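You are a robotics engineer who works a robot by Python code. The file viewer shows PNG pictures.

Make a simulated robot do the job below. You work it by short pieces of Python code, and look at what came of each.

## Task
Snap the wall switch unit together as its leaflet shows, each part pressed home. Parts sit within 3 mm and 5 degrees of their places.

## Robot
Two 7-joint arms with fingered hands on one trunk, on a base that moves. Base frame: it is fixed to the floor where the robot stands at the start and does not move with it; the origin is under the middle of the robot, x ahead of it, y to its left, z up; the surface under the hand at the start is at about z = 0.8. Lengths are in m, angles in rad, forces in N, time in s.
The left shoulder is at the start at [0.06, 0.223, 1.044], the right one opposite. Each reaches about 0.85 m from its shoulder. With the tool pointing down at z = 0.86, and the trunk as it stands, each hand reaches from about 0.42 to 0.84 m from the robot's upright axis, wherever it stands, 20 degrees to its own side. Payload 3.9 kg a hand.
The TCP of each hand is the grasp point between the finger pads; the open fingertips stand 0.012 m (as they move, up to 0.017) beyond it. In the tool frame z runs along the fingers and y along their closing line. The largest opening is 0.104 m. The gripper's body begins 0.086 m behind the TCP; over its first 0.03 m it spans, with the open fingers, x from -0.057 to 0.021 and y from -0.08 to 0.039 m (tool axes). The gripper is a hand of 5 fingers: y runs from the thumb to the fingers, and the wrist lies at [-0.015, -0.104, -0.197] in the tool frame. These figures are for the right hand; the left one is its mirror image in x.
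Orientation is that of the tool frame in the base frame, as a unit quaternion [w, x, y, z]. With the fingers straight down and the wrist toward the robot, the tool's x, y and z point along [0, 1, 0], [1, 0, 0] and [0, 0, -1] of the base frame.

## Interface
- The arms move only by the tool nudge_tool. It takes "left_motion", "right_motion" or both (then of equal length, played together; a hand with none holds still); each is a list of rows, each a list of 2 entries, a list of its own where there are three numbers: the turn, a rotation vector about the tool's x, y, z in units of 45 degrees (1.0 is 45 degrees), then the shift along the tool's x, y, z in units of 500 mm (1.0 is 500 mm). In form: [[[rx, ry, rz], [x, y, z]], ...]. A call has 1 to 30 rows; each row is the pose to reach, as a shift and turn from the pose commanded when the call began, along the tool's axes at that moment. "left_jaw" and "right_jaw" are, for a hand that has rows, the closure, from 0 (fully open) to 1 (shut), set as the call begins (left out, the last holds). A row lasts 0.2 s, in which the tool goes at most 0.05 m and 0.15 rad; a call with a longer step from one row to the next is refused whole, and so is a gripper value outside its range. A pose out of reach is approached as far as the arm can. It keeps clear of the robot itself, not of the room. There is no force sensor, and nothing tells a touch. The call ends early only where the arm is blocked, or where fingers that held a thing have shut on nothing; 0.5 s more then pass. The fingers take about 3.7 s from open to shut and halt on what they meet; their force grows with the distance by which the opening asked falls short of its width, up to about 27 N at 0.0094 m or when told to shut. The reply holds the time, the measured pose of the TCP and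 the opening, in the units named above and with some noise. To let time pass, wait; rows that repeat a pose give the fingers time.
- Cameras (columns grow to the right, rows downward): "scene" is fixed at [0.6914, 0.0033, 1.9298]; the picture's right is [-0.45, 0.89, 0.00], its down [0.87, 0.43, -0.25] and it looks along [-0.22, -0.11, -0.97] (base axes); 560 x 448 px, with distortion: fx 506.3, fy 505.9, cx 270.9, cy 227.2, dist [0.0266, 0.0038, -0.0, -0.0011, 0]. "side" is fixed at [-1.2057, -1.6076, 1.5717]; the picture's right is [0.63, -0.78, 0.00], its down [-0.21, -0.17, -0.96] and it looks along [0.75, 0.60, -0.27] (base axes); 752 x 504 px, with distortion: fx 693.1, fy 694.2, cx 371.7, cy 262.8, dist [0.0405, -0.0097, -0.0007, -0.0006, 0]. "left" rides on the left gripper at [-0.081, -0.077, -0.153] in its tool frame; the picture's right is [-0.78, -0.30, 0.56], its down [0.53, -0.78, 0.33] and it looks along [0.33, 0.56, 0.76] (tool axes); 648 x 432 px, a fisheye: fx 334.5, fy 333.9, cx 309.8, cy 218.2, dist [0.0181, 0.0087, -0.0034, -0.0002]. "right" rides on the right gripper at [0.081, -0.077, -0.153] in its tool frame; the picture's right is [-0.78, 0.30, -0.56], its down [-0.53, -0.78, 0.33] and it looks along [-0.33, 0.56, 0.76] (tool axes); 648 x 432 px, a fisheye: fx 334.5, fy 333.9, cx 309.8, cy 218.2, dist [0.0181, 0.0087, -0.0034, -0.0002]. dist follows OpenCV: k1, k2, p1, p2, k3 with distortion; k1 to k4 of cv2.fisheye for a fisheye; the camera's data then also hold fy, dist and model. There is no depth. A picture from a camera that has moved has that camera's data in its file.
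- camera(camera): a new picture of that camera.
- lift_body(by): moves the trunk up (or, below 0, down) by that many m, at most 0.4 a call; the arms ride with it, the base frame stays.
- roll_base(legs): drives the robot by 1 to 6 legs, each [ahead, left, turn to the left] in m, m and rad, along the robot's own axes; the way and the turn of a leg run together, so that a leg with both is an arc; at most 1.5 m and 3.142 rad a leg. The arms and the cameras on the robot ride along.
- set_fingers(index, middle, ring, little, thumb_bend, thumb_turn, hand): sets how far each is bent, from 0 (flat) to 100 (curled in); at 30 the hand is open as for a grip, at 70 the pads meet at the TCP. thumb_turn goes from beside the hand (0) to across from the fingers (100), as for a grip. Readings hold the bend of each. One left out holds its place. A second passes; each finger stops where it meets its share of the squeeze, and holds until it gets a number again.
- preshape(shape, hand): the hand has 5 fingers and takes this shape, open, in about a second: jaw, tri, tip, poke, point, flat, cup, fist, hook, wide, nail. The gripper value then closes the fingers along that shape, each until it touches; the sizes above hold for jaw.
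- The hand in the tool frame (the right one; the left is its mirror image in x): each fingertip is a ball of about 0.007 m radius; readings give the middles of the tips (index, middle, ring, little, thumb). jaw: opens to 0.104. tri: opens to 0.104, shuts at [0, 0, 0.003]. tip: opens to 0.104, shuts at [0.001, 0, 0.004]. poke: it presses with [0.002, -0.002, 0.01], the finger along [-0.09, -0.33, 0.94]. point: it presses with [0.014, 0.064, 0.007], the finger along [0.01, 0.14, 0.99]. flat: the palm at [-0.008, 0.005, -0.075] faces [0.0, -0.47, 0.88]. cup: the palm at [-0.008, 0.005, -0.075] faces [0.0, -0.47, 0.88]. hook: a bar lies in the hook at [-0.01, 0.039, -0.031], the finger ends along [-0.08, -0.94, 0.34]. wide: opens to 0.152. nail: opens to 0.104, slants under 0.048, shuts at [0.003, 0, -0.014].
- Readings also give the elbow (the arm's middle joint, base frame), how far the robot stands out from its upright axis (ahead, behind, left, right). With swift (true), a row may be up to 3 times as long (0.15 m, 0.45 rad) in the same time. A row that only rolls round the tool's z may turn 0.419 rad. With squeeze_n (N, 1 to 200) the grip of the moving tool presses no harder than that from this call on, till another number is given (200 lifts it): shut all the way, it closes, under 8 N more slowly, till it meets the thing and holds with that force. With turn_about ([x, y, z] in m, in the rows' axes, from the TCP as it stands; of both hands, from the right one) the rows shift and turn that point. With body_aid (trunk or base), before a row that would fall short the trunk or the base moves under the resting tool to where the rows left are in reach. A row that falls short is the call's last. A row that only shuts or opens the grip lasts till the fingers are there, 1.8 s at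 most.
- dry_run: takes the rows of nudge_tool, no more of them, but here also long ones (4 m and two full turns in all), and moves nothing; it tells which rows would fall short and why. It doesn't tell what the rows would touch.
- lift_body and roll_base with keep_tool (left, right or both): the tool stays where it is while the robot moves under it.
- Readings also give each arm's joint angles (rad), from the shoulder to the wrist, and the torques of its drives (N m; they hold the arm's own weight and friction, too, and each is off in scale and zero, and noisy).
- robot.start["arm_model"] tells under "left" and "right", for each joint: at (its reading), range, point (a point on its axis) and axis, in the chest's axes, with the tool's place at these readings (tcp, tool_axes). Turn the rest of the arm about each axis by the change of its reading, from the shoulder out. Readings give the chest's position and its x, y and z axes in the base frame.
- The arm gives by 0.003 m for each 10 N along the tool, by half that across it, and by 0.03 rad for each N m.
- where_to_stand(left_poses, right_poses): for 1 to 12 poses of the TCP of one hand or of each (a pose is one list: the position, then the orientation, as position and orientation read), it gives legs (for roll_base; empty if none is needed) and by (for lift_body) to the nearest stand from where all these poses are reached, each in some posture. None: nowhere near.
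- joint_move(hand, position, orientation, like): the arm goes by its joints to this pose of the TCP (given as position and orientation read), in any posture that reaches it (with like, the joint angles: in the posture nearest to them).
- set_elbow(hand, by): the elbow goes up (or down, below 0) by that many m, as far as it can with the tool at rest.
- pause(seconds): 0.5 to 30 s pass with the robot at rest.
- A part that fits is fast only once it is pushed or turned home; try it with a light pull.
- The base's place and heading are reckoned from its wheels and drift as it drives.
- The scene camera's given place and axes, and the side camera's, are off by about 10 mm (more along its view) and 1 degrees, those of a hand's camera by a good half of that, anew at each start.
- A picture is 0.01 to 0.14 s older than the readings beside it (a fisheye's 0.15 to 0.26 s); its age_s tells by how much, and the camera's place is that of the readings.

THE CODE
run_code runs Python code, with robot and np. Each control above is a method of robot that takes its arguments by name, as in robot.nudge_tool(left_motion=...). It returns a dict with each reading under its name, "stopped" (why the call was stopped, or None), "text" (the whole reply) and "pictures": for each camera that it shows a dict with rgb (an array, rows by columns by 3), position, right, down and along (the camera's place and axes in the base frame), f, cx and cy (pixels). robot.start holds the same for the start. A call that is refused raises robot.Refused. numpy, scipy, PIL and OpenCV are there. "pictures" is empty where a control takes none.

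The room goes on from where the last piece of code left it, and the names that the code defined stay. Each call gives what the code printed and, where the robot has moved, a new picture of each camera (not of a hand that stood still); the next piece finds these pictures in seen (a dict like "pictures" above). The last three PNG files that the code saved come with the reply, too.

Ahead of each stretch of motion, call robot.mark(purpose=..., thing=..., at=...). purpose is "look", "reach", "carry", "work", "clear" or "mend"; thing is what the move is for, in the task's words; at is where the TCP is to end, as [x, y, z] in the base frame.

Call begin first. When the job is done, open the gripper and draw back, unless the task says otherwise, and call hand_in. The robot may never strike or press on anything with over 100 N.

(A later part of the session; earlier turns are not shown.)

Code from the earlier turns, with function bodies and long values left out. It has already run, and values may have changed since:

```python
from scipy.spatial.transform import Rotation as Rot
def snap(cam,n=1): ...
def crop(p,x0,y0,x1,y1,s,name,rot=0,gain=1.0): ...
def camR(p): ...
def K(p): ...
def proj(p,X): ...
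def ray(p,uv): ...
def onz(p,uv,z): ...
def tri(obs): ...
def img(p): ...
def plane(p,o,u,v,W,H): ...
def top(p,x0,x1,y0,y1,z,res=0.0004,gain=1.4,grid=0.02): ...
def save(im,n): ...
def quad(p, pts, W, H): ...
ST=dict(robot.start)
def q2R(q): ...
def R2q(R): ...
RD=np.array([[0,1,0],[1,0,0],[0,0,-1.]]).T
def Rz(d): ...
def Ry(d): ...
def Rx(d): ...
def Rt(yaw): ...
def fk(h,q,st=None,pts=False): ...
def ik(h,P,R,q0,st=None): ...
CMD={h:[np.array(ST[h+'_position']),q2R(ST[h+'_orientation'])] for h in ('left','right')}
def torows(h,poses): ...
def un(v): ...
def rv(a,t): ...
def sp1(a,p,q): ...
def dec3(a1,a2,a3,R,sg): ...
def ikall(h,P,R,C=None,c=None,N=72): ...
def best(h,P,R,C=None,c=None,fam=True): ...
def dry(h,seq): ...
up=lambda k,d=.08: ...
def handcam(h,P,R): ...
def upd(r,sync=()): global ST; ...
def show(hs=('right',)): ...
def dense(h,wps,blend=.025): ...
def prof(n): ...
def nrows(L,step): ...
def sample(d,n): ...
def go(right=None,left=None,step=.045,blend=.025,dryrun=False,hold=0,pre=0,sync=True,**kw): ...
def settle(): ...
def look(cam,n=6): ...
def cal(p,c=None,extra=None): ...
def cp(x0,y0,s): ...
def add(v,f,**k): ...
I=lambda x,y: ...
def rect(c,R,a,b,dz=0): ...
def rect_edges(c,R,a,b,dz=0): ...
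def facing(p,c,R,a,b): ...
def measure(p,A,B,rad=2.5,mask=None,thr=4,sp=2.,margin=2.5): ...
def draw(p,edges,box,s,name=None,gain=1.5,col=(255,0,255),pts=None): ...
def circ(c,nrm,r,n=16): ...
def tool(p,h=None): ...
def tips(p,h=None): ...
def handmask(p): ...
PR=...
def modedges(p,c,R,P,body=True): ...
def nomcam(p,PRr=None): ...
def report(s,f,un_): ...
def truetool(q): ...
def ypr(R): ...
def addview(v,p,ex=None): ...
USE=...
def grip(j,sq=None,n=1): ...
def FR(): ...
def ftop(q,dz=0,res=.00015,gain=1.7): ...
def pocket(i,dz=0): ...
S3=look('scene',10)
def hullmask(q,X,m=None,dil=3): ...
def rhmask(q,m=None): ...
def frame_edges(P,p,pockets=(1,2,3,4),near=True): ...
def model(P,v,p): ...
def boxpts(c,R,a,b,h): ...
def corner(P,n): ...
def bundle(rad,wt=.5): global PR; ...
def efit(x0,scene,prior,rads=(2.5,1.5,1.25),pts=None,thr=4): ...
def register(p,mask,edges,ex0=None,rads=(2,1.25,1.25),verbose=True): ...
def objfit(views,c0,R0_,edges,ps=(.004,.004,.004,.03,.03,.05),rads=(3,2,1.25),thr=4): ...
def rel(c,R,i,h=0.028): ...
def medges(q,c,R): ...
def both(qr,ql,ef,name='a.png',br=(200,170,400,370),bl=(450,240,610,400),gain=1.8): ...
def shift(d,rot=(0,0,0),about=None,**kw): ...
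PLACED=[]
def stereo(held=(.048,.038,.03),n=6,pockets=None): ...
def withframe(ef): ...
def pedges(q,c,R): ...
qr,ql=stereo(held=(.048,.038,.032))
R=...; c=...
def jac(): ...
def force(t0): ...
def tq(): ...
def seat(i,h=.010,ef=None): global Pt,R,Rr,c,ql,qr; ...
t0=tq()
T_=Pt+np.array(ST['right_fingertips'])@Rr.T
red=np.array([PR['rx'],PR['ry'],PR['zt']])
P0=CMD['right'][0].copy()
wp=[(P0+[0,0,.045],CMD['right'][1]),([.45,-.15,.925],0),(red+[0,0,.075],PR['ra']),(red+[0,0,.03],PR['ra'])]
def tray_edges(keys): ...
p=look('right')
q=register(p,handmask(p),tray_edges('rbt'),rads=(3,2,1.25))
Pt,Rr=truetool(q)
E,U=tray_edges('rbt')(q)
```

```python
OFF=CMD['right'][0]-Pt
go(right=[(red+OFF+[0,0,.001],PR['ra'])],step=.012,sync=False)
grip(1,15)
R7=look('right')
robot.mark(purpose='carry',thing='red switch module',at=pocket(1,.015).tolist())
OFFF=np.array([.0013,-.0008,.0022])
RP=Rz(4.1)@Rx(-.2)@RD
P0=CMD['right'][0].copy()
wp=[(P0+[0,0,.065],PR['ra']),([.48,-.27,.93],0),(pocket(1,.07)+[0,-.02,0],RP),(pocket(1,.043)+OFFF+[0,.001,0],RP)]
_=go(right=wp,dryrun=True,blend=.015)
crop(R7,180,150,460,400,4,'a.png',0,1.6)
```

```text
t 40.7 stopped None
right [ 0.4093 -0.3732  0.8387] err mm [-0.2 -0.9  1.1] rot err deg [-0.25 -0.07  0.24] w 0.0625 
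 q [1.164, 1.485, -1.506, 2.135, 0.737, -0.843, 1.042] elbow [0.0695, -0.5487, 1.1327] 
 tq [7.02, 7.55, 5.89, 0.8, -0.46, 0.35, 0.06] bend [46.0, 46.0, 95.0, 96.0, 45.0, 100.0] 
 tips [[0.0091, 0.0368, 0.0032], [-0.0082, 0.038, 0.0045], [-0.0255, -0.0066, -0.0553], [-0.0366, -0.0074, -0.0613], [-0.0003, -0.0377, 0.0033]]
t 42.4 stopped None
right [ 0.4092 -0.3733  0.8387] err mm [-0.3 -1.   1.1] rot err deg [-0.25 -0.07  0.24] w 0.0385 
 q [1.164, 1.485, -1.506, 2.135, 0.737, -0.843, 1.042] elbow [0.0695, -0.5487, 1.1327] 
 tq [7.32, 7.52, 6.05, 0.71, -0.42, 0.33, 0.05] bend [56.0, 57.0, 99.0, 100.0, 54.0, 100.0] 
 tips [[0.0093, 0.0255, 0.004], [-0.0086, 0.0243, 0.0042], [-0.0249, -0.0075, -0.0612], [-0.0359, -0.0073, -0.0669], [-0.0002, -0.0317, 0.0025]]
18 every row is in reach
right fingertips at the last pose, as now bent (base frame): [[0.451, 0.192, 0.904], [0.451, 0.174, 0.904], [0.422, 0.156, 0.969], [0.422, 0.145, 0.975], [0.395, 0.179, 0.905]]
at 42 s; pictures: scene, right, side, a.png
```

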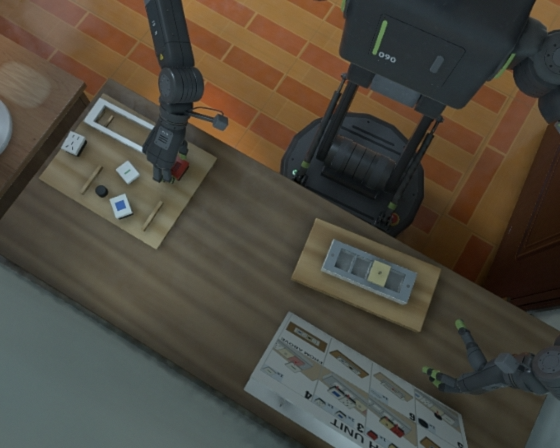

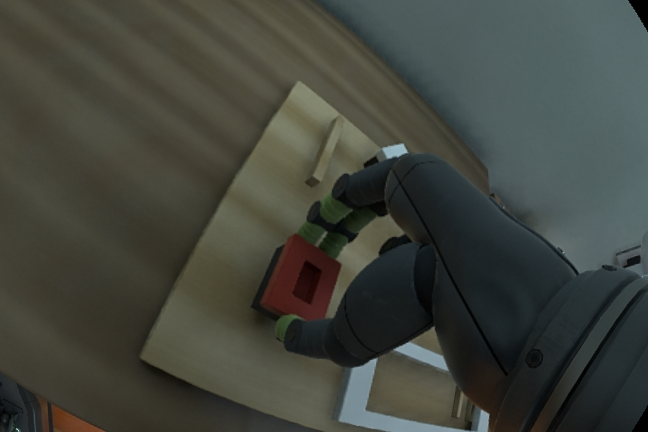

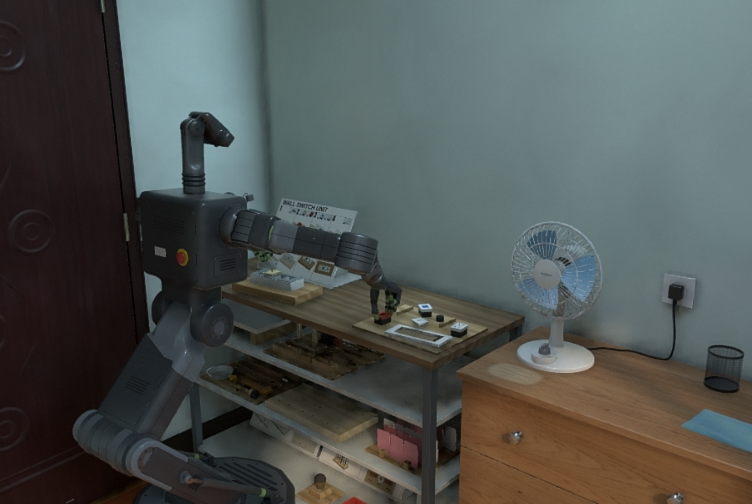

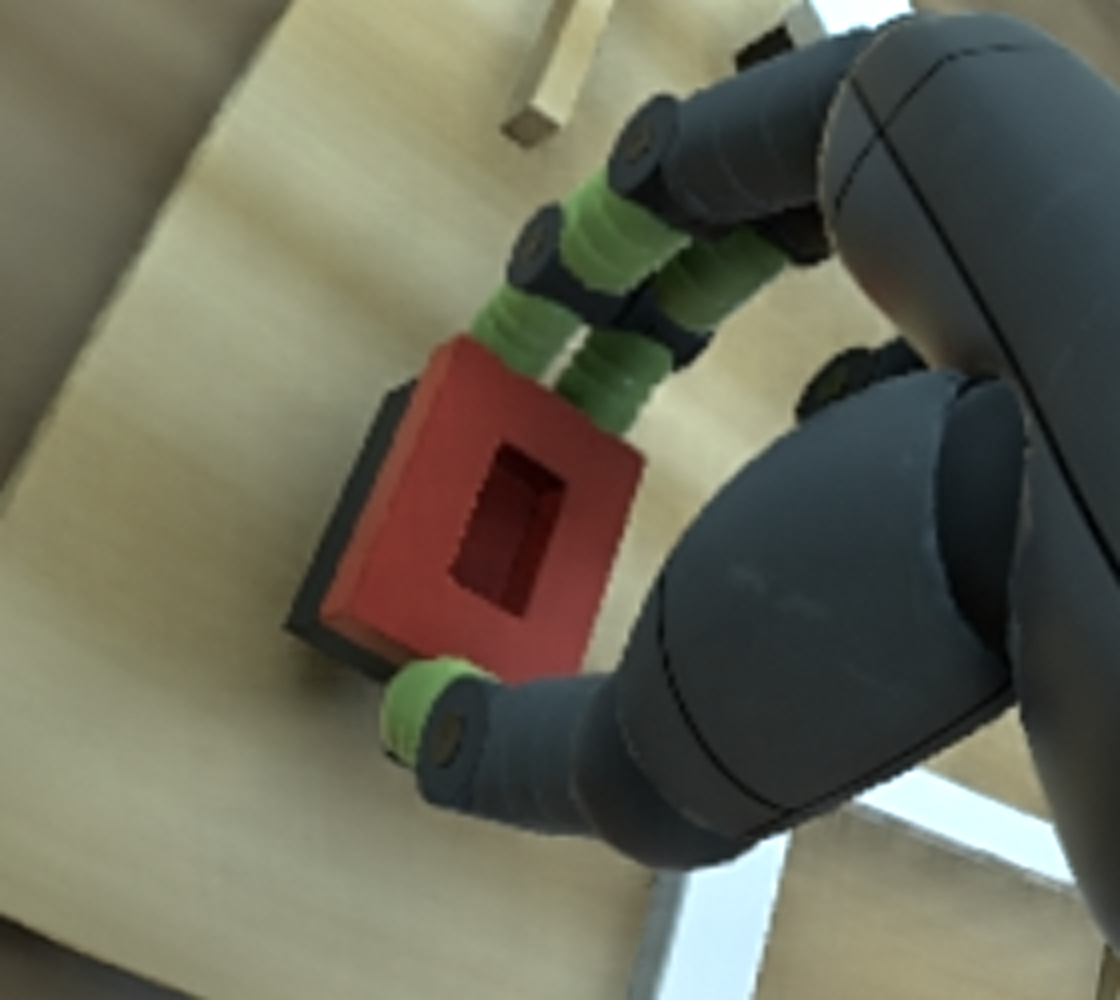

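```python
def inhand(p,c0,ef=medges,R0_=None,ps=(.003,.003,.002,.03,.03,.05),rads=(4,2,1.25),name='b.png'):
    q=cal(p); Pt,Rr=truetool(q)
    c,R=objfit([(q,handmask(p))],Pt+Rr@np.array(c0),Rr@RD.T@(np.eye(3) if R0_ is None else R0_),ef,ps=ps,rads=rads)
    E,U=ef(q,c,R); draw(q,[e for e,u in zip(E,U) if u],(200,170,400,370),4,name,1.7)
    print('in tool',Rr.T@(c-Pt),'rot',Rot.from_matrix(RD@Rr.T@R).as_euler('ZYX',degrees=True).round(2))
    return Rr.T@(c-Pt),Rr.T@R
ct,Rh=inhand(R7,[.001,-.003,0])
hov=pocket(1,.042)+OFFF-RP@ct
wp=[(P0+[0,0,.065],PR['ra']),([.48,-.27,.93],0),(hov+[0,-.012,.03],RP),(hov,RP)]
go(right=wp,blend=.012,step=.04,sync=False); settle()
def hover(i,ef=medges,held=(.056,.042,.034),ps=(.002,.002,.003,.02,.02,.03)):
    global qr,ql,Pt,Rr,c,R,ct,Rh
    qr,ql=stereo(held=held); Pt,Rr=truetool(qr); print(Pt,ypr(Rr),'cmd-true',CMD['right'][0]-Pt)
    c,R=objfit([(qr,handmask(qr)),(ql,rhmask(ql))],Pt+Rr@ct,Rr@Rh,ef,ps=ps,rads=(3,2,1.25)); rel(c,R,i);print('in tool',Rr.T@(c-Pt))
    ct,Rh=Rr.T@(c-Pt),Rr.T@R
    both(qr,ql,withframe(lambda q:ef(q,c,R)),br=(180,160,400,380),bl=(440,220,620,400))
hover(1)
```

```text
sd [0.21 0.25 0.52] [0.45 0.66 0.32] [{2: 0.1, 4: 0.0, 5: 0.0, 8: 0.1, 12: 0.1, 16: -0.1}]
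in tool [-0.0008 -0.0021  0.0022] rot [-0.99 -1.22  0.57]
t 47.6 stopped None
right [0.4283 0.1807 0.909 ] err mm [-2.5 -0.4 -3.1] rot err deg [-0.52 -0.25  0.2 ] w 0.0381 
 q [1.485, -0.18, -1.58, 1.513, 0.782, -1.614, 1.597] elbow [0.3389, -0.1437, 1.1099] 
 tq [14.46, -0.36, 6.11, 0.76, -0.64, 0.0, 0.06] bend [56.0, 57.0, 100.0, 100.0, 55.0, 100.0] 
 tips [[0.0093, 0.0255, 0.004], [-0.0086, 0.0243, 0.0042], [-0.0252, -0.0051, -0.0647], [-0.0378, -0.0053, -0.0711], [-0.0002, -0.0317, 0.0025]]
right ex [-0.0001 -0.0007 -0.0005  0.0014 -0.0012 -0.0011] n 10 bad {}
left ex [-0.      0.0009 -0.0003 -0.0025 -0.0024  0.0002] n 6 bad {}
[0.4303 0.1822 0.9086] [ 4.31 -0.17 -0.71] cmd-true [ 0.0005 -0.001   0.0036]
sd [0.1  0.13 0.16] [0.4  0.37 0.27] [{2: 0.2, 4: 0.4, 5: 0.1, 8: 0.4, 16: -0.0}, {1: 0.2, 2: 0.9, 4: -0.4, 8: 0.4, 11: 0.4, 13: 0.1, 17: 0.2}]
top rel pocket mm [ 0.03  0.76 41.95] bottom [-0.21  0.88 13.95] rot [ 0.23  0.48 -0.75]
in tool [-0.0002 -0.0029  0.0009]
at 48 s; pictures: scene, right, side, b.png, a.png
```

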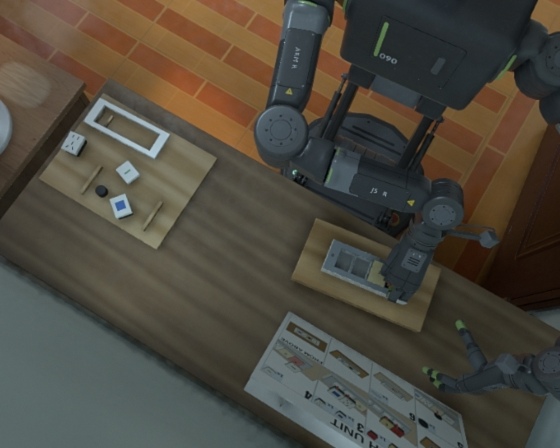

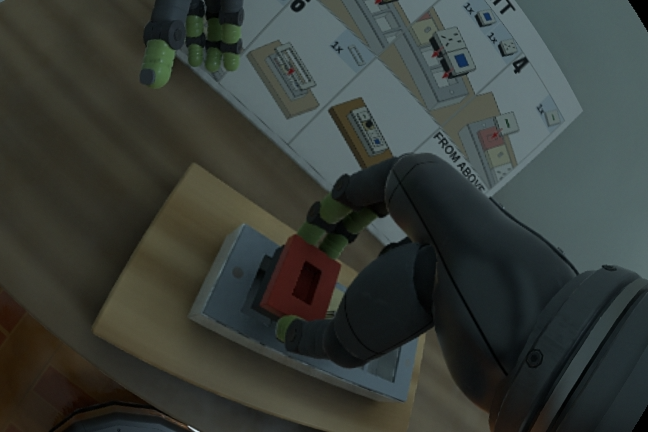

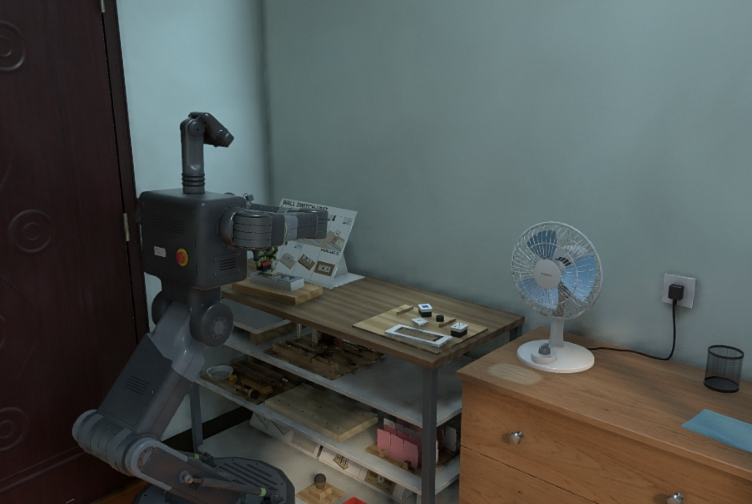

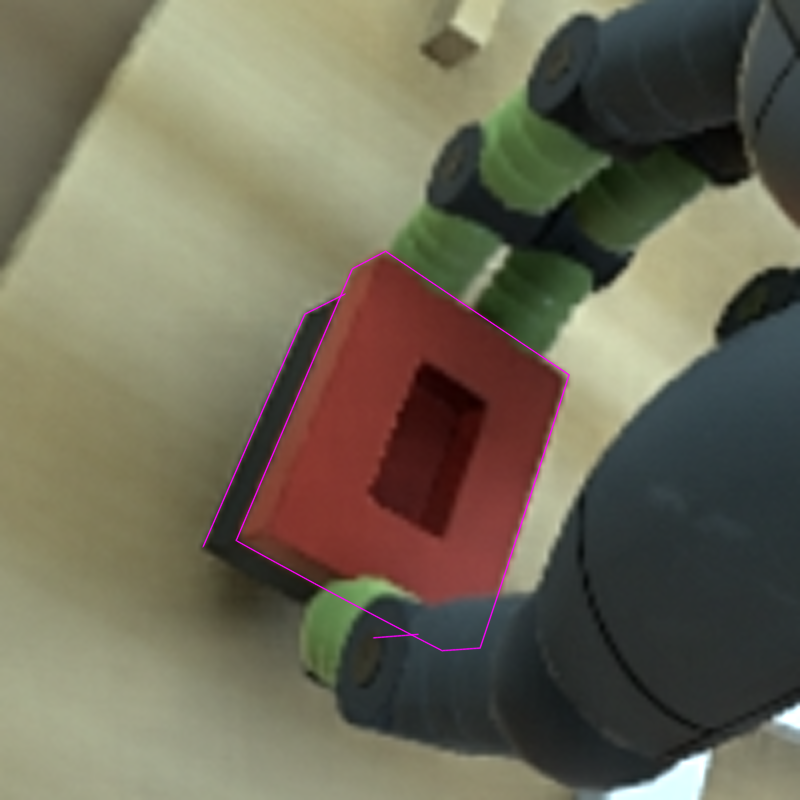

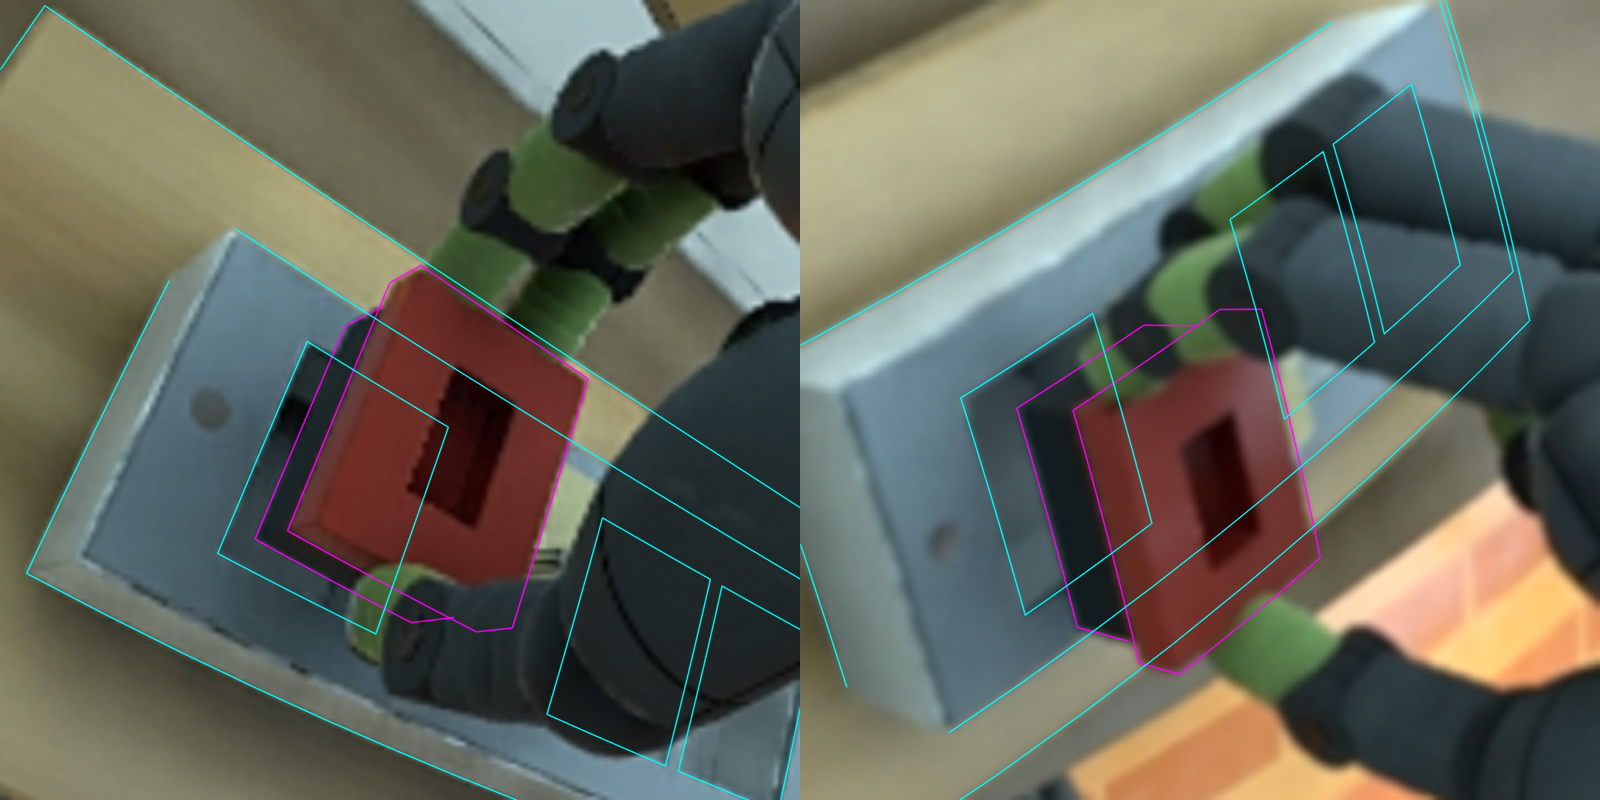

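```python
def insert(d,dz1,dz,rot=(0,0,0),step=.006):
    F,RF=FR(); dR=Rot.from_rotvec(RF@np.radians(rot)).as_matrix(); P,R=CMD['right']
    return go(right=[(P+RF@np.array([d[0],d[1],dz1])/1000,dR@R),(P+RF@np.array([d[0],d[1],dz])/1000,dR@R)],sync=False,step=step,blend=.001)
t0=tq()
insert([.1,-.8],-6,-28.5,[0,-.2,.6]); settle(); print(force(t0))
hover(1,pedges)
```

```text
t 49.9 stopped None
right [0.43   0.1806 0.8814] err mm [-1.   0.3 -2.2] rot err deg [-0.53 -0.06  0.08] w 0.038 
 q [1.44, -0.176, -1.618, 1.504, 0.737, -1.578, 1.606] elbow [0.3361, -0.1475, 1.0921] 
 tq [13.27, -1.77, 5.6, 1.37, -0.23, -0.01, 0.04] bend [56.0, 56.0, 100.0, 100.0, 55.0, 100.0] 
 tips [[0.0093, 0.0255, 0.004], [-0.0081, 0.0248, 0.0039], [-0.0252, -0.0051, -0.0647], [-0.0378, -0.0053, -0.0711], [-0.0002, -0.0317, 0.0025]]
[-1.6 -0.1 -1.7]
right ex [ 0.0003 -0.0005 -0.0009  0.0008 -0.0002 -0.0014] n 12 bad {}
left ex [-0.0002  0.0008 -0.0005 -0.0025 -0.0022 -0.0003] n 6 bad {}
[0.4296 0.1814 0.8815] [ 4.9  -0.16 -0.7 ] cmd-true [ 0.0014 -0.0011  0.0021]
sd [0.13 0.22 0.35] [0.8  0.77 0.51] [{2: -0.3, 4: -0.4, 5: -0.0}, {1: -0.1, 2: 0.2, 13: -0.4}]
top rel pocket mm [-0.25  0.19 14.42] bottom [ -0.57  -0.12 -13.58] rot [-0.63  0.64 -0.52]
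in tool [-0.     -0.0025  0.0014]
at 50 s; pictures: scene, right, side, a.png
```

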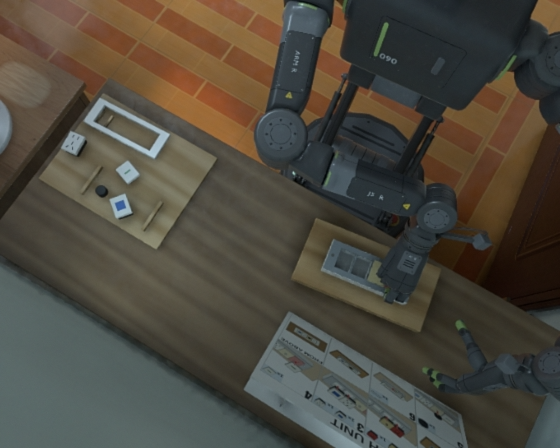

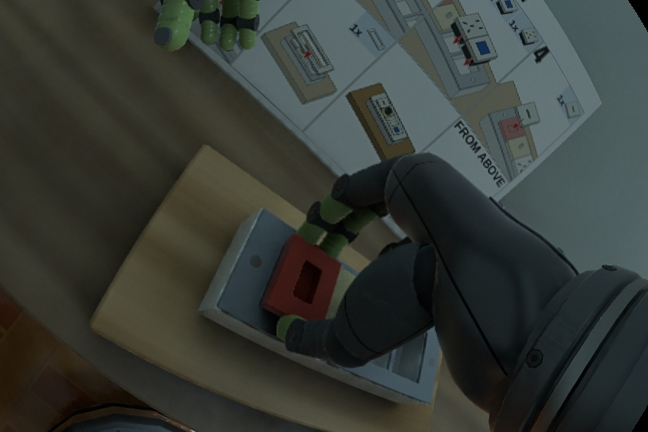

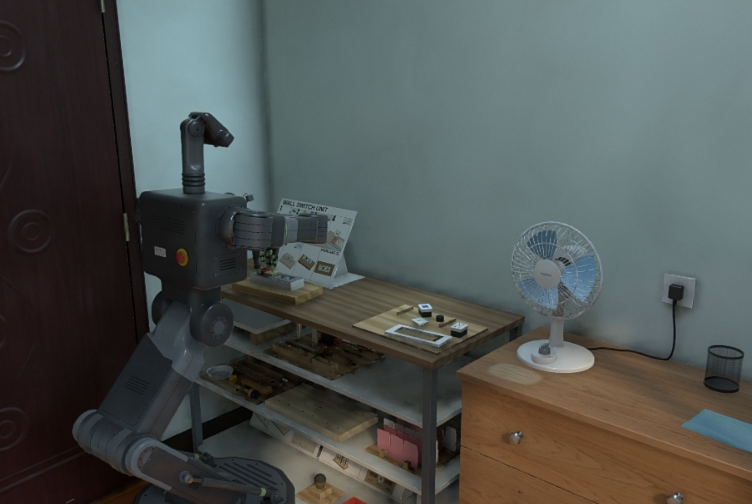

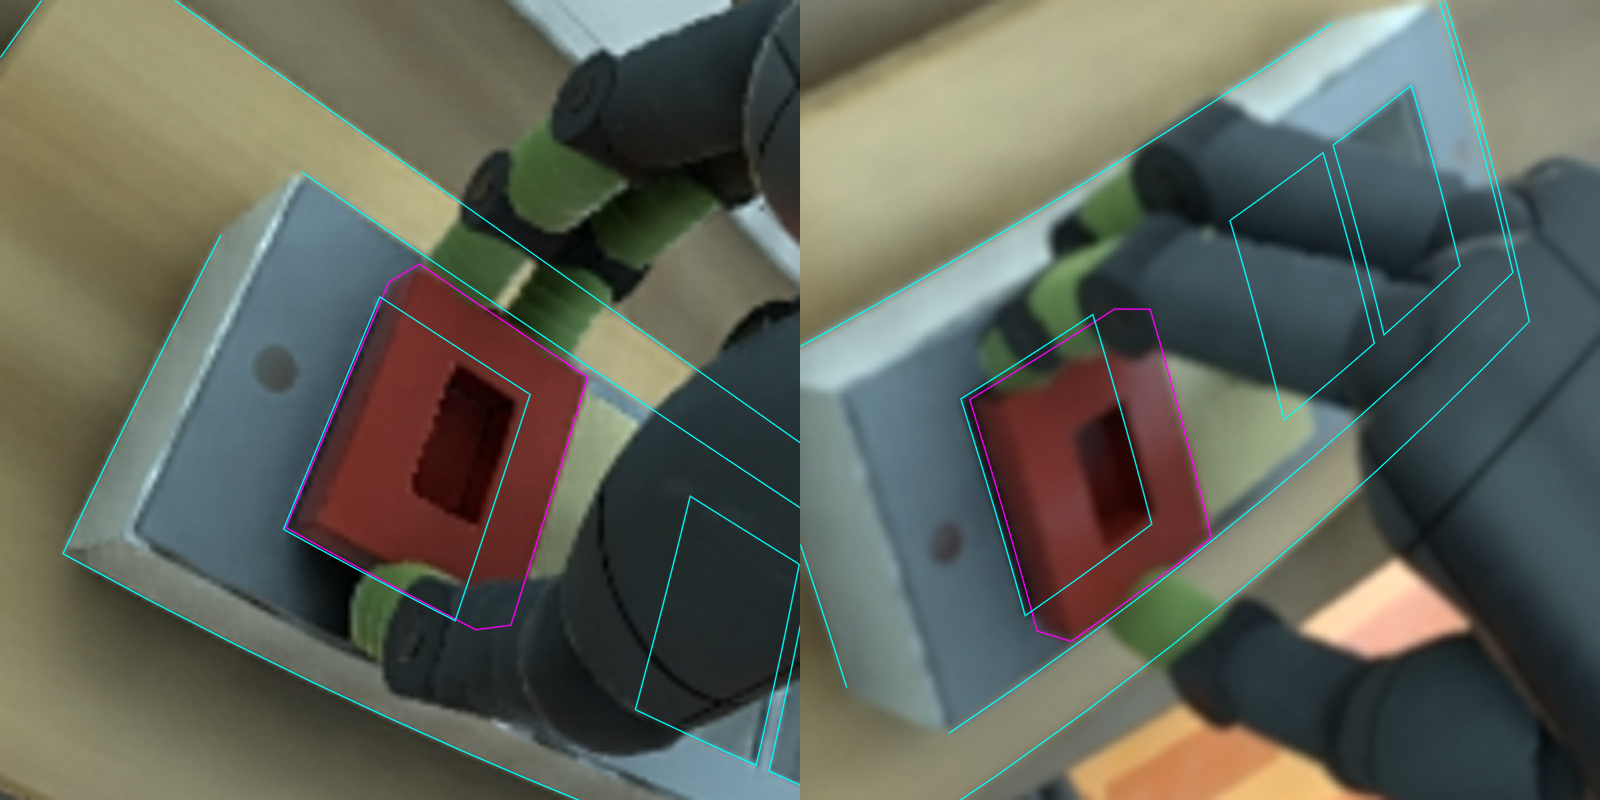

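```python
def toz(z,dx=0,dy=0,**kw): return shift([dx,dy,(z-CMD['right'][0][2])*1000],**kw)
robot.mark(purpose='work',thing='red switch module',at=pocket(1,.022).tolist())
grip(.46,200)
toz(.898,-1.8,step=.012)
grip(.81); t0=tq()
seat(1,.0112)
toz(.880,step=.004); settle(); print('force',force(t0))
seat(1)
```

```text
t 52.0 stopped None
right [0.4295 0.1803 0.8809] err mm [-1.5 -0.  -2.7] rot err deg [-0.62  0.02  0.08] w 0.0566 
 q [1.438, -0.175, -1.618, 1.504, 0.738, -1.578, 1.606] elbow [0.338, -0.1462, 1.0911] 
 tq [14.6, -1.02, 6.26, 0.75, -0.6, -0.01, 0.01] bend [48.0, 48.0, 95.0, 97.0, 49.0, 100.0] 
 tips [[0.0088, 0.0344, 0.0039], [-0.0082, 0.0358, 0.0045], [-0.0251, -0.006, -0.0562], [-0.0361, -0.0081, -0.0635], [0.0002, -0.036, 0.0029]]
t 52.8 stopped None
right [0.4284 0.1795 0.8957] err mm [-0.8 -0.7 -2.3] rot err deg [-0.53 -0.06  0.08] w 0.0566 
 q [1.456, -0.175, -1.593, 1.518, 0.754, -1.604, 1.597] elbow [0.3384, -0.1445, 1.097] 
 tq [14.92, -2.12, 6.3, 0.58, -0.53, -0.02, 0.0] bend [48.0, 48.0, 95.0, 96.0, 49.0, 100.0] 
 tips [[0.0088, 0.0344, 0.0039], [-0.0082, 0.0358, 0.0045], [-0.0255, -0.0068, -0.0555], [-0.0357, -0.0087, -0.0621], [0.0002, -0.036, 0.0029]]
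t 54.4 stopped None
right [0.4283 0.1797 0.8956] err mm [-0.9 -0.5 -2.4] rot err deg [-0.62  0.02  0.08] w 0.0179 
 q [1.456, -0.175, -1.593, 1.518, 0.754, -1.602, 1.597] elbow [0.3396, -0.1455, 1.0975] 
 tq [14.74, -1.16, 6.2, 0.77, -0.61, 0.02, 0.01] bend [64.0, 64.0, 96.0, 97.0, 63.0, 100.0] 
 tips [[0.0083, 0.0149, 0.004], [-0.0091, 0.0163, 0.0041], [-0.0247, -0.0076, -0.0557], [-0.0353, -0.0083, -0.0617], [-0.0003, -0.0144, 0.0023]]
right ex [-0.0006 -0.0005 -0.0007  0.0008 -0.0015  0.0002] n 12 bad {}
left ex [-0.0001  0.0009 -0.0003 -0.0027 -0.0022 -0.0002] n 6 bad {}
[0.4279 0.1814 0.895 ] [ 4.82 -0.12 -0.75] cmd-true [ 0.0013 -0.0012  0.003 ]
sd [0.09 0.12 0.17] [0.61 0.64 0.38] [{2: -0.3, 4: -0.0, 5: -0.1, 12: -0.1}, {1: 0.2, 2: 0.0, 4: 0.1, 7: 0.0, 13: 0.2}]
top rel pocket mm [-0.18 -0.2  11.58] bottom [  0.61  -0.85 -16.4 ] rot [-1.33 -1.62 -0.25]
in tool [-0.0004 -0.0006  0.0178]
t 56.5 stopped None
right [0.4267 0.1805 0.8888] err mm [-2.5  0.3  8.8] rot err deg [-0.13 -0.12  0.08] w 0.0217 
 q [1.438, -0.176, -1.6, 1.508, 0.735, -1.588, 1.6] elbow [0.3378, -0.145, 1.0939] 
 tq [6.62, -0.52, 0.59, -0.35, 0.94, 0.19, -0.1] bend [62.0, 62.0, 95.0, 96.0, 61.0, 100.0] 
 tips [[0.0088, 0.0167, 0.0031], [-0.0096, 0.0171, 0.004], [-0.0252, -0.007, -0.0552], [-0.0369, -0.0077, -0.0618], [-0.0007, -0.0178, 0.003]]
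force [  4.1   1.6 -18. ]
right ex [ 0.0001 -0.0004  0.0009  0.0013  0.0005 -0.0001] n 12 bad {}
left ex [ 0.0002  0.0005 -0.0001 -0.0025 -0.0025 -0.0003] n 6 bad {}
[0.4275 0.1818 0.8878] [ 4.81 -0.31 -0.27] cmd-true [ 0.0017 -0.0016 -0.0078]
sd [0.09 0.13 0.2 ] [0.68 0.68 0.34] [{2: -1.0, 4: -0.3, 5: -0.2, 12: -0.1}, {1: 0.6, 2: -0.3, 4: 0.0, 7: 0.0, 13: 0.1}]
top rel pocket mm [-0.04  0.1  10.98] bottom [  0.24  -1.37 -16.98] rot [-3.02 -0.58 -0.04]
in tool [-0.0006 -0.0002  0.0111]
at 57 s; pictures: scene, right, side, a.png
```

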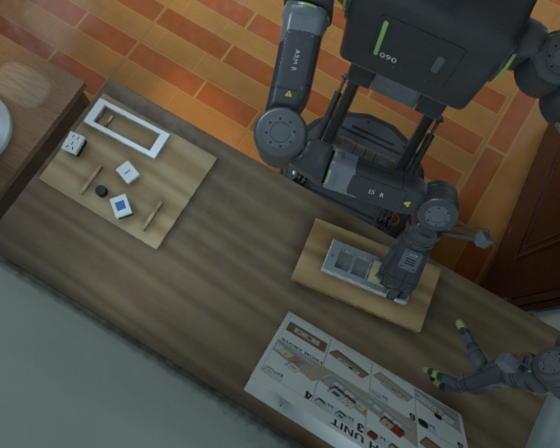

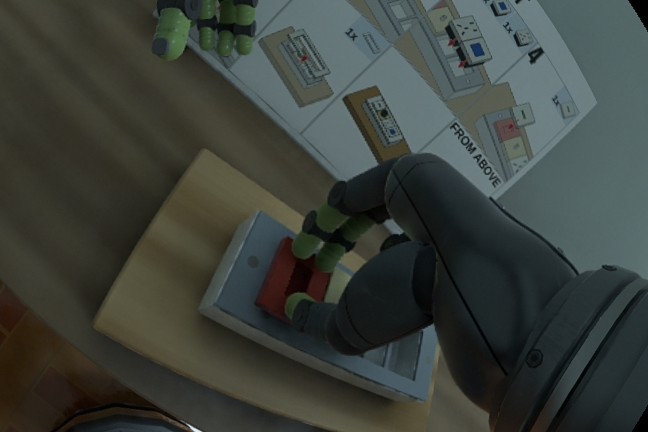

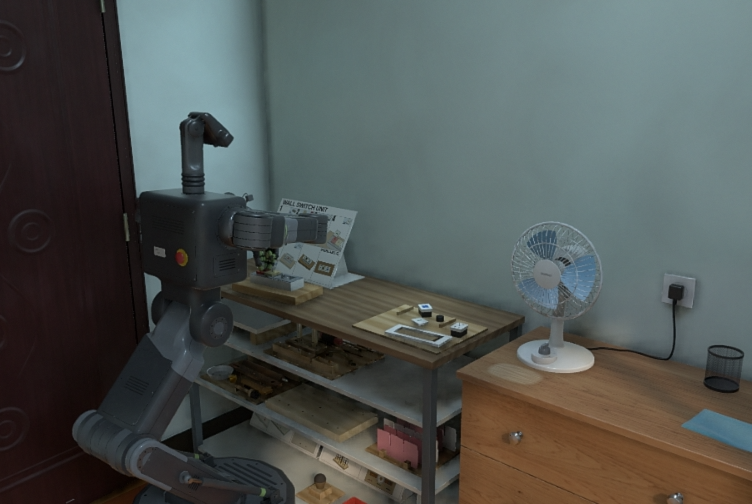

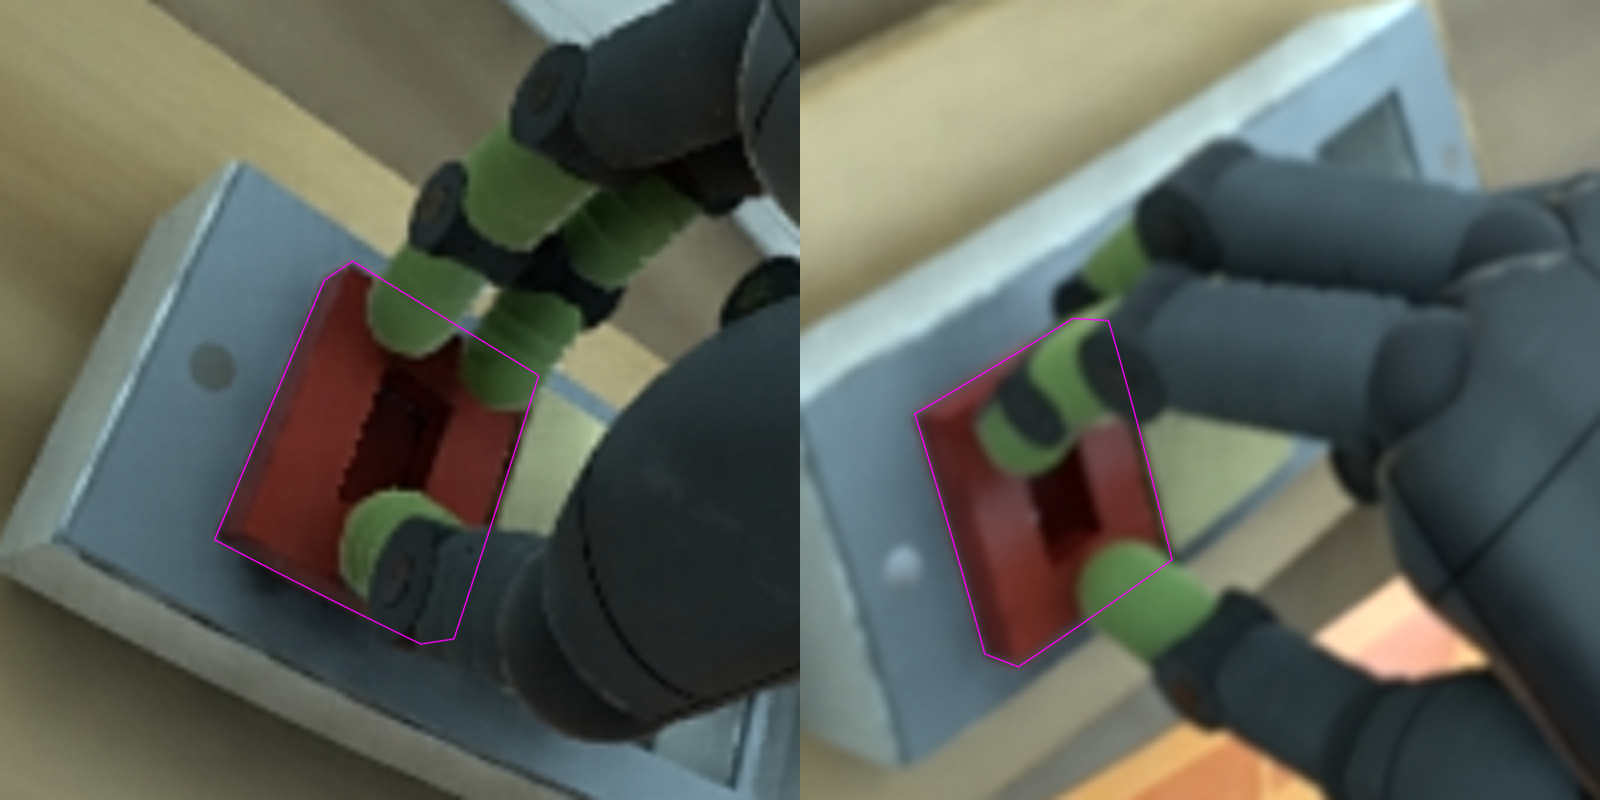

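```python
def without(ef,*idx):
    def g(q,c,R):
        E,U=ef(q,c,R)
        for i in idx: U[i]=False
        return E,U
    return g
toz(.895,step=.01)
grip(.47)
toz(.8825,step=.008)
grip(1,3,n=2); settle()
seat(1,ef=without(pedges,2)); t0=tq()
shift([0,0,3.5],step=.002,hold=2); print('force',force(t0))
seat(1,ef=without(pedges,2))
```

```text
t 58.0 stopped None
right [0.4274 0.1797 0.8908] err mm [-1.8 -0.5 -4.2] rot err deg [-0.54  0.11  0.08] w 0.017 
 q [1.461, -0.173, -1.604, 1.522, 0.757, -1.595, 1.607] elbow [0.3418, -0.1499, 1.098] 
 tq [14.86, -1.2, 6.04, 0.51, -0.64, -0.04, 0.01] bend [62.0, 62.0, 96.0, 97.0, 63.0, 100.0] 
 tips [[0.0076, 0.0159, 0.0035], [-0.0094, 0.0172, 0.0039], [-0.0233, -0.0071, -0.057], [-0.0367, -0.0082, -0.0626], [0.0001, -0.0176, 0.0033]]
t 58.9 stopped None
right [0.4276 0.1798 0.8908] err mm [-1.6 -0.4 -4.2] rot err deg [-0.7   0.1  -0.08] w 0.0539 
 q [1.461, -0.175, -1.604, 1.52, 0.757, -1.595, 1.606] elbow [0.3418, -0.1499, 1.098] 
 tq [14.48, -1.8, 6.11, 0.37, -0.61, 0.01, 0.05] bend [49.0, 49.0, 95.0, 96.0, 49.0, 100.0] 
 tips [[0.0081, 0.0339, 0.0041], [-0.0093, 0.0349, 0.0037], [-0.0248, -0.0071, -0.0549], [-0.0371, -0.0093, -0.0609], [-0.0003, -0.0364, 0.0027]]
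t 59.7 stopped None
right [0.4269 0.1794 0.8801] err mm [-2.3 -0.8 -2.4] rot err deg [-0.7   0.1  -0.08] w 0.0542 
 q [1.438, -0.175, -1.621, 1.513, 0.738, -1.581, 1.613] elbow [0.3416, -0.1479, 1.0911] 
 tq [14.35, -0.91, 5.83, 0.82, -0.68, 0.0, 0.06] bend [49.0, 49.0, 95.0, 96.0, 49.0, 100.0] 
 tips [[0.0081, 0.0339, 0.0041], [-0.0093, 0.0349, 0.0037], [-0.0248, -0.0071, -0.0549], [-0.0371, -0.0093, -0.0609], [-0.0003, -0.0364, 0.0027]]
t 61.1 stopped None
right [0.4273 0.1793 0.8803] err mm [-1.9 -0.9 -2.2] rot err deg [-0.7   0.1  -0.08] w 0.0432 
 q [1.438, -0.175, -1.621, 1.513, 0.738, -1.581, 1.613] elbow [0.3416, -0.1479, 1.0911] 
 tq [14.62, -2.04, 6.17, 0.78, -0.52, 0.01, 0.03] bend [53.0, 53.0, 98.0, 99.0, 53.0, 100.0] 
 tips [[0.0092, 0.0294, 0.0047], [-0.0091, 0.0292, 0.0044], [-0.0246, -0.0072, -0.0602], [-0.036, -0.0085, -0.0659], [0.0008, -0.0302, 0.0029]]
right ex [ 0.     -0.0008 -0.0009  0.0027 -0.0014 -0.0006] n 12 bad {}
left ex [ 0.0002  0.0003 -0.0006 -0.0016 -0.0008 -0.0006] n 6 bad {}
[0.4274 0.1807 0.8797] [ 4.82 -0.17 -0.76] cmd-true [ 0.0018 -0.0005  0.0028]
sd [0.11 0.12 0.25] [0.78 0.7  0.32] [{4: 0.0, 5: 0.1, 12: 0.0}, {1: 0.1, 4: 0.1, 13: 0.2}]
top rel pocket mm [ 0.05 -0.26 10.1 ] bottom [  0.13   0.2  -17.89] rot [ 0.96 -0.15 -0.1 ]
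in tool [0.0001 0.0001 0.0039]
t 62.9 stopped None
right [0.4274 0.1801 0.8834] err mm [-1.8 -0.1 -2.6] rot err deg [-0.7   0.1  -0.08] w 0.041 
 q [1.443, -0.176, -1.616, 1.511, 0.742, -1.585, 1.609] elbow [0.3419, -0.147, 1.0929] 
 tq [14.44, -1.75, 6.06, 0.62, -0.49, 0.11, 0.0] bend [54.0, 54.0, 98.0, 100.0, 54.0, 100.0] 
 tips [[0.0083, 0.027, 0.0039], [-0.0078, 0.0272, 0.0041], [-0.0251, -0.0066, -0.0604], [-0.0368, -0.0064, -0.0665], [0.0, -0.0288, 0.004]]
force [ 0.7  0.4 -1.2]
right ex [ 0.0008 -0.0005 -0.0016  0.0007 -0.001  -0.002 ] n 12 bad {}
left ex [ 0.0003  0.0004 -0.0004 -0.0015 -0.0009 -0.0005] n 6 bad {}
[0.4277 0.1815 0.8833] [ 4.86 -0.11 -0.76] cmd-true [ 0.0015 -0.0013  0.0027]
sd [0.09 0.11 0.22] [0.79 0.6  0.29] [{4: 0.1, 5: -0.0, 12: -0.0}, {1: 0.2, 4: 0.1, 7: -0.0, 13: 0.2}]
top rel pocket mm [ 0.06 -0.24 10.13] bottom [  0.27   0.1  -17.87] rot [ 0.7  -0.43 -0.03]
in tool [-0.0007 -0.0002  0.0075]
at 63 s; pictures: scene, right, side, a.png
```

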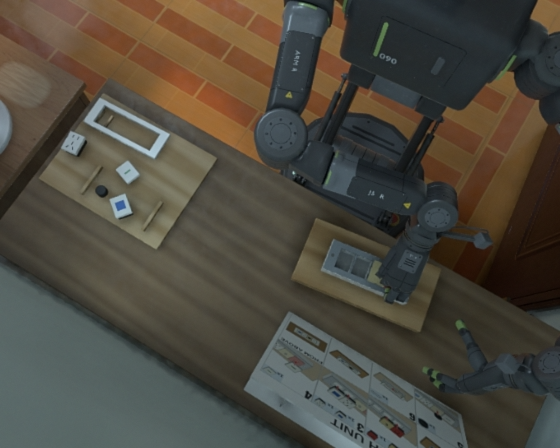

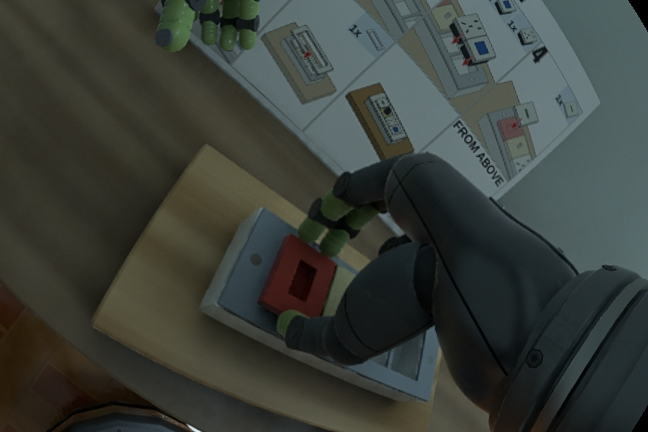

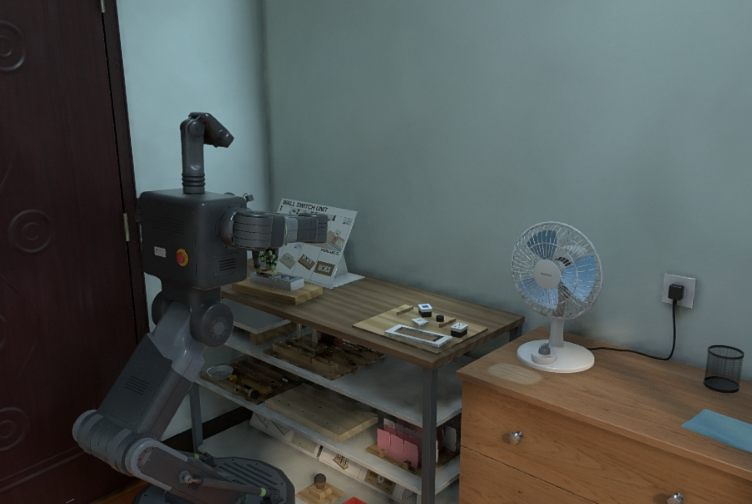

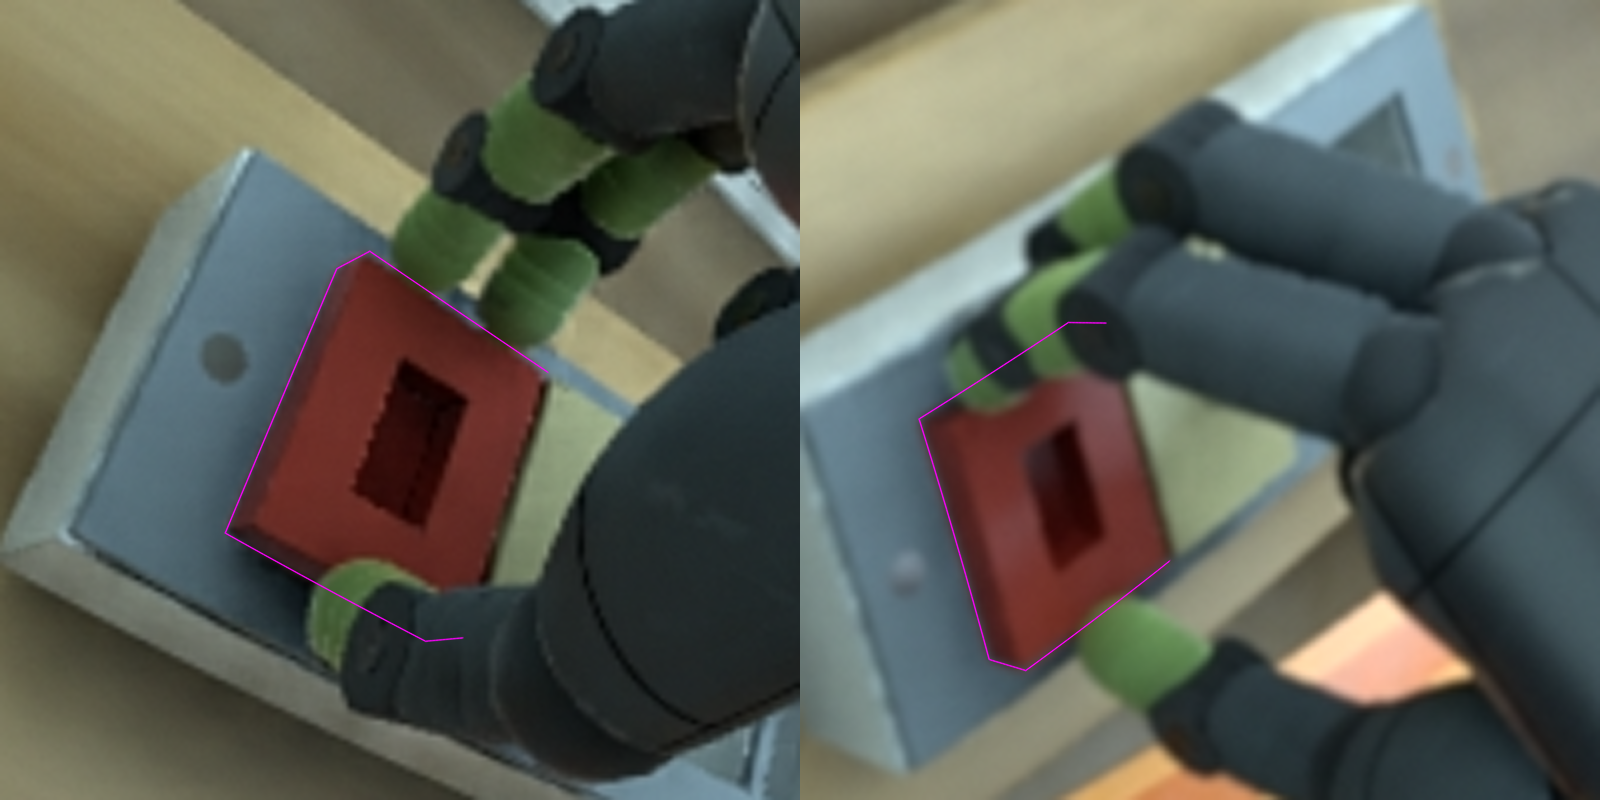

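```python
PLACED.append((1,.010))
sock=np.array([PR['sx'],PR['sy'],PR['zt']]); ys=PR['sa']-90
P0=CMD['right'][0].copy()
wp=[(P0+[0,0,.045],CMD['right'][1]),([.50,-.15,.925],-5),([.52,-.40,.915],-40),(sock+[0,0,.075],ys),(sock+[0,0,.03],ys)]
wp2=[(sock,ys),(sock+[0,0,.07],ys),([.53,-.40,.93],-20),([.5,-.15,.94],50),(pocket(3,.075),94),(pocket(3,.024),94)]
print(dry('right',wp+wp2))
save(top(cal(S3),.30,.62,-.68,-.38,.837,res=.0003),'a.png')
```

```text
every row is in reach
at 63 s; pictures: scene, side, a.png
```

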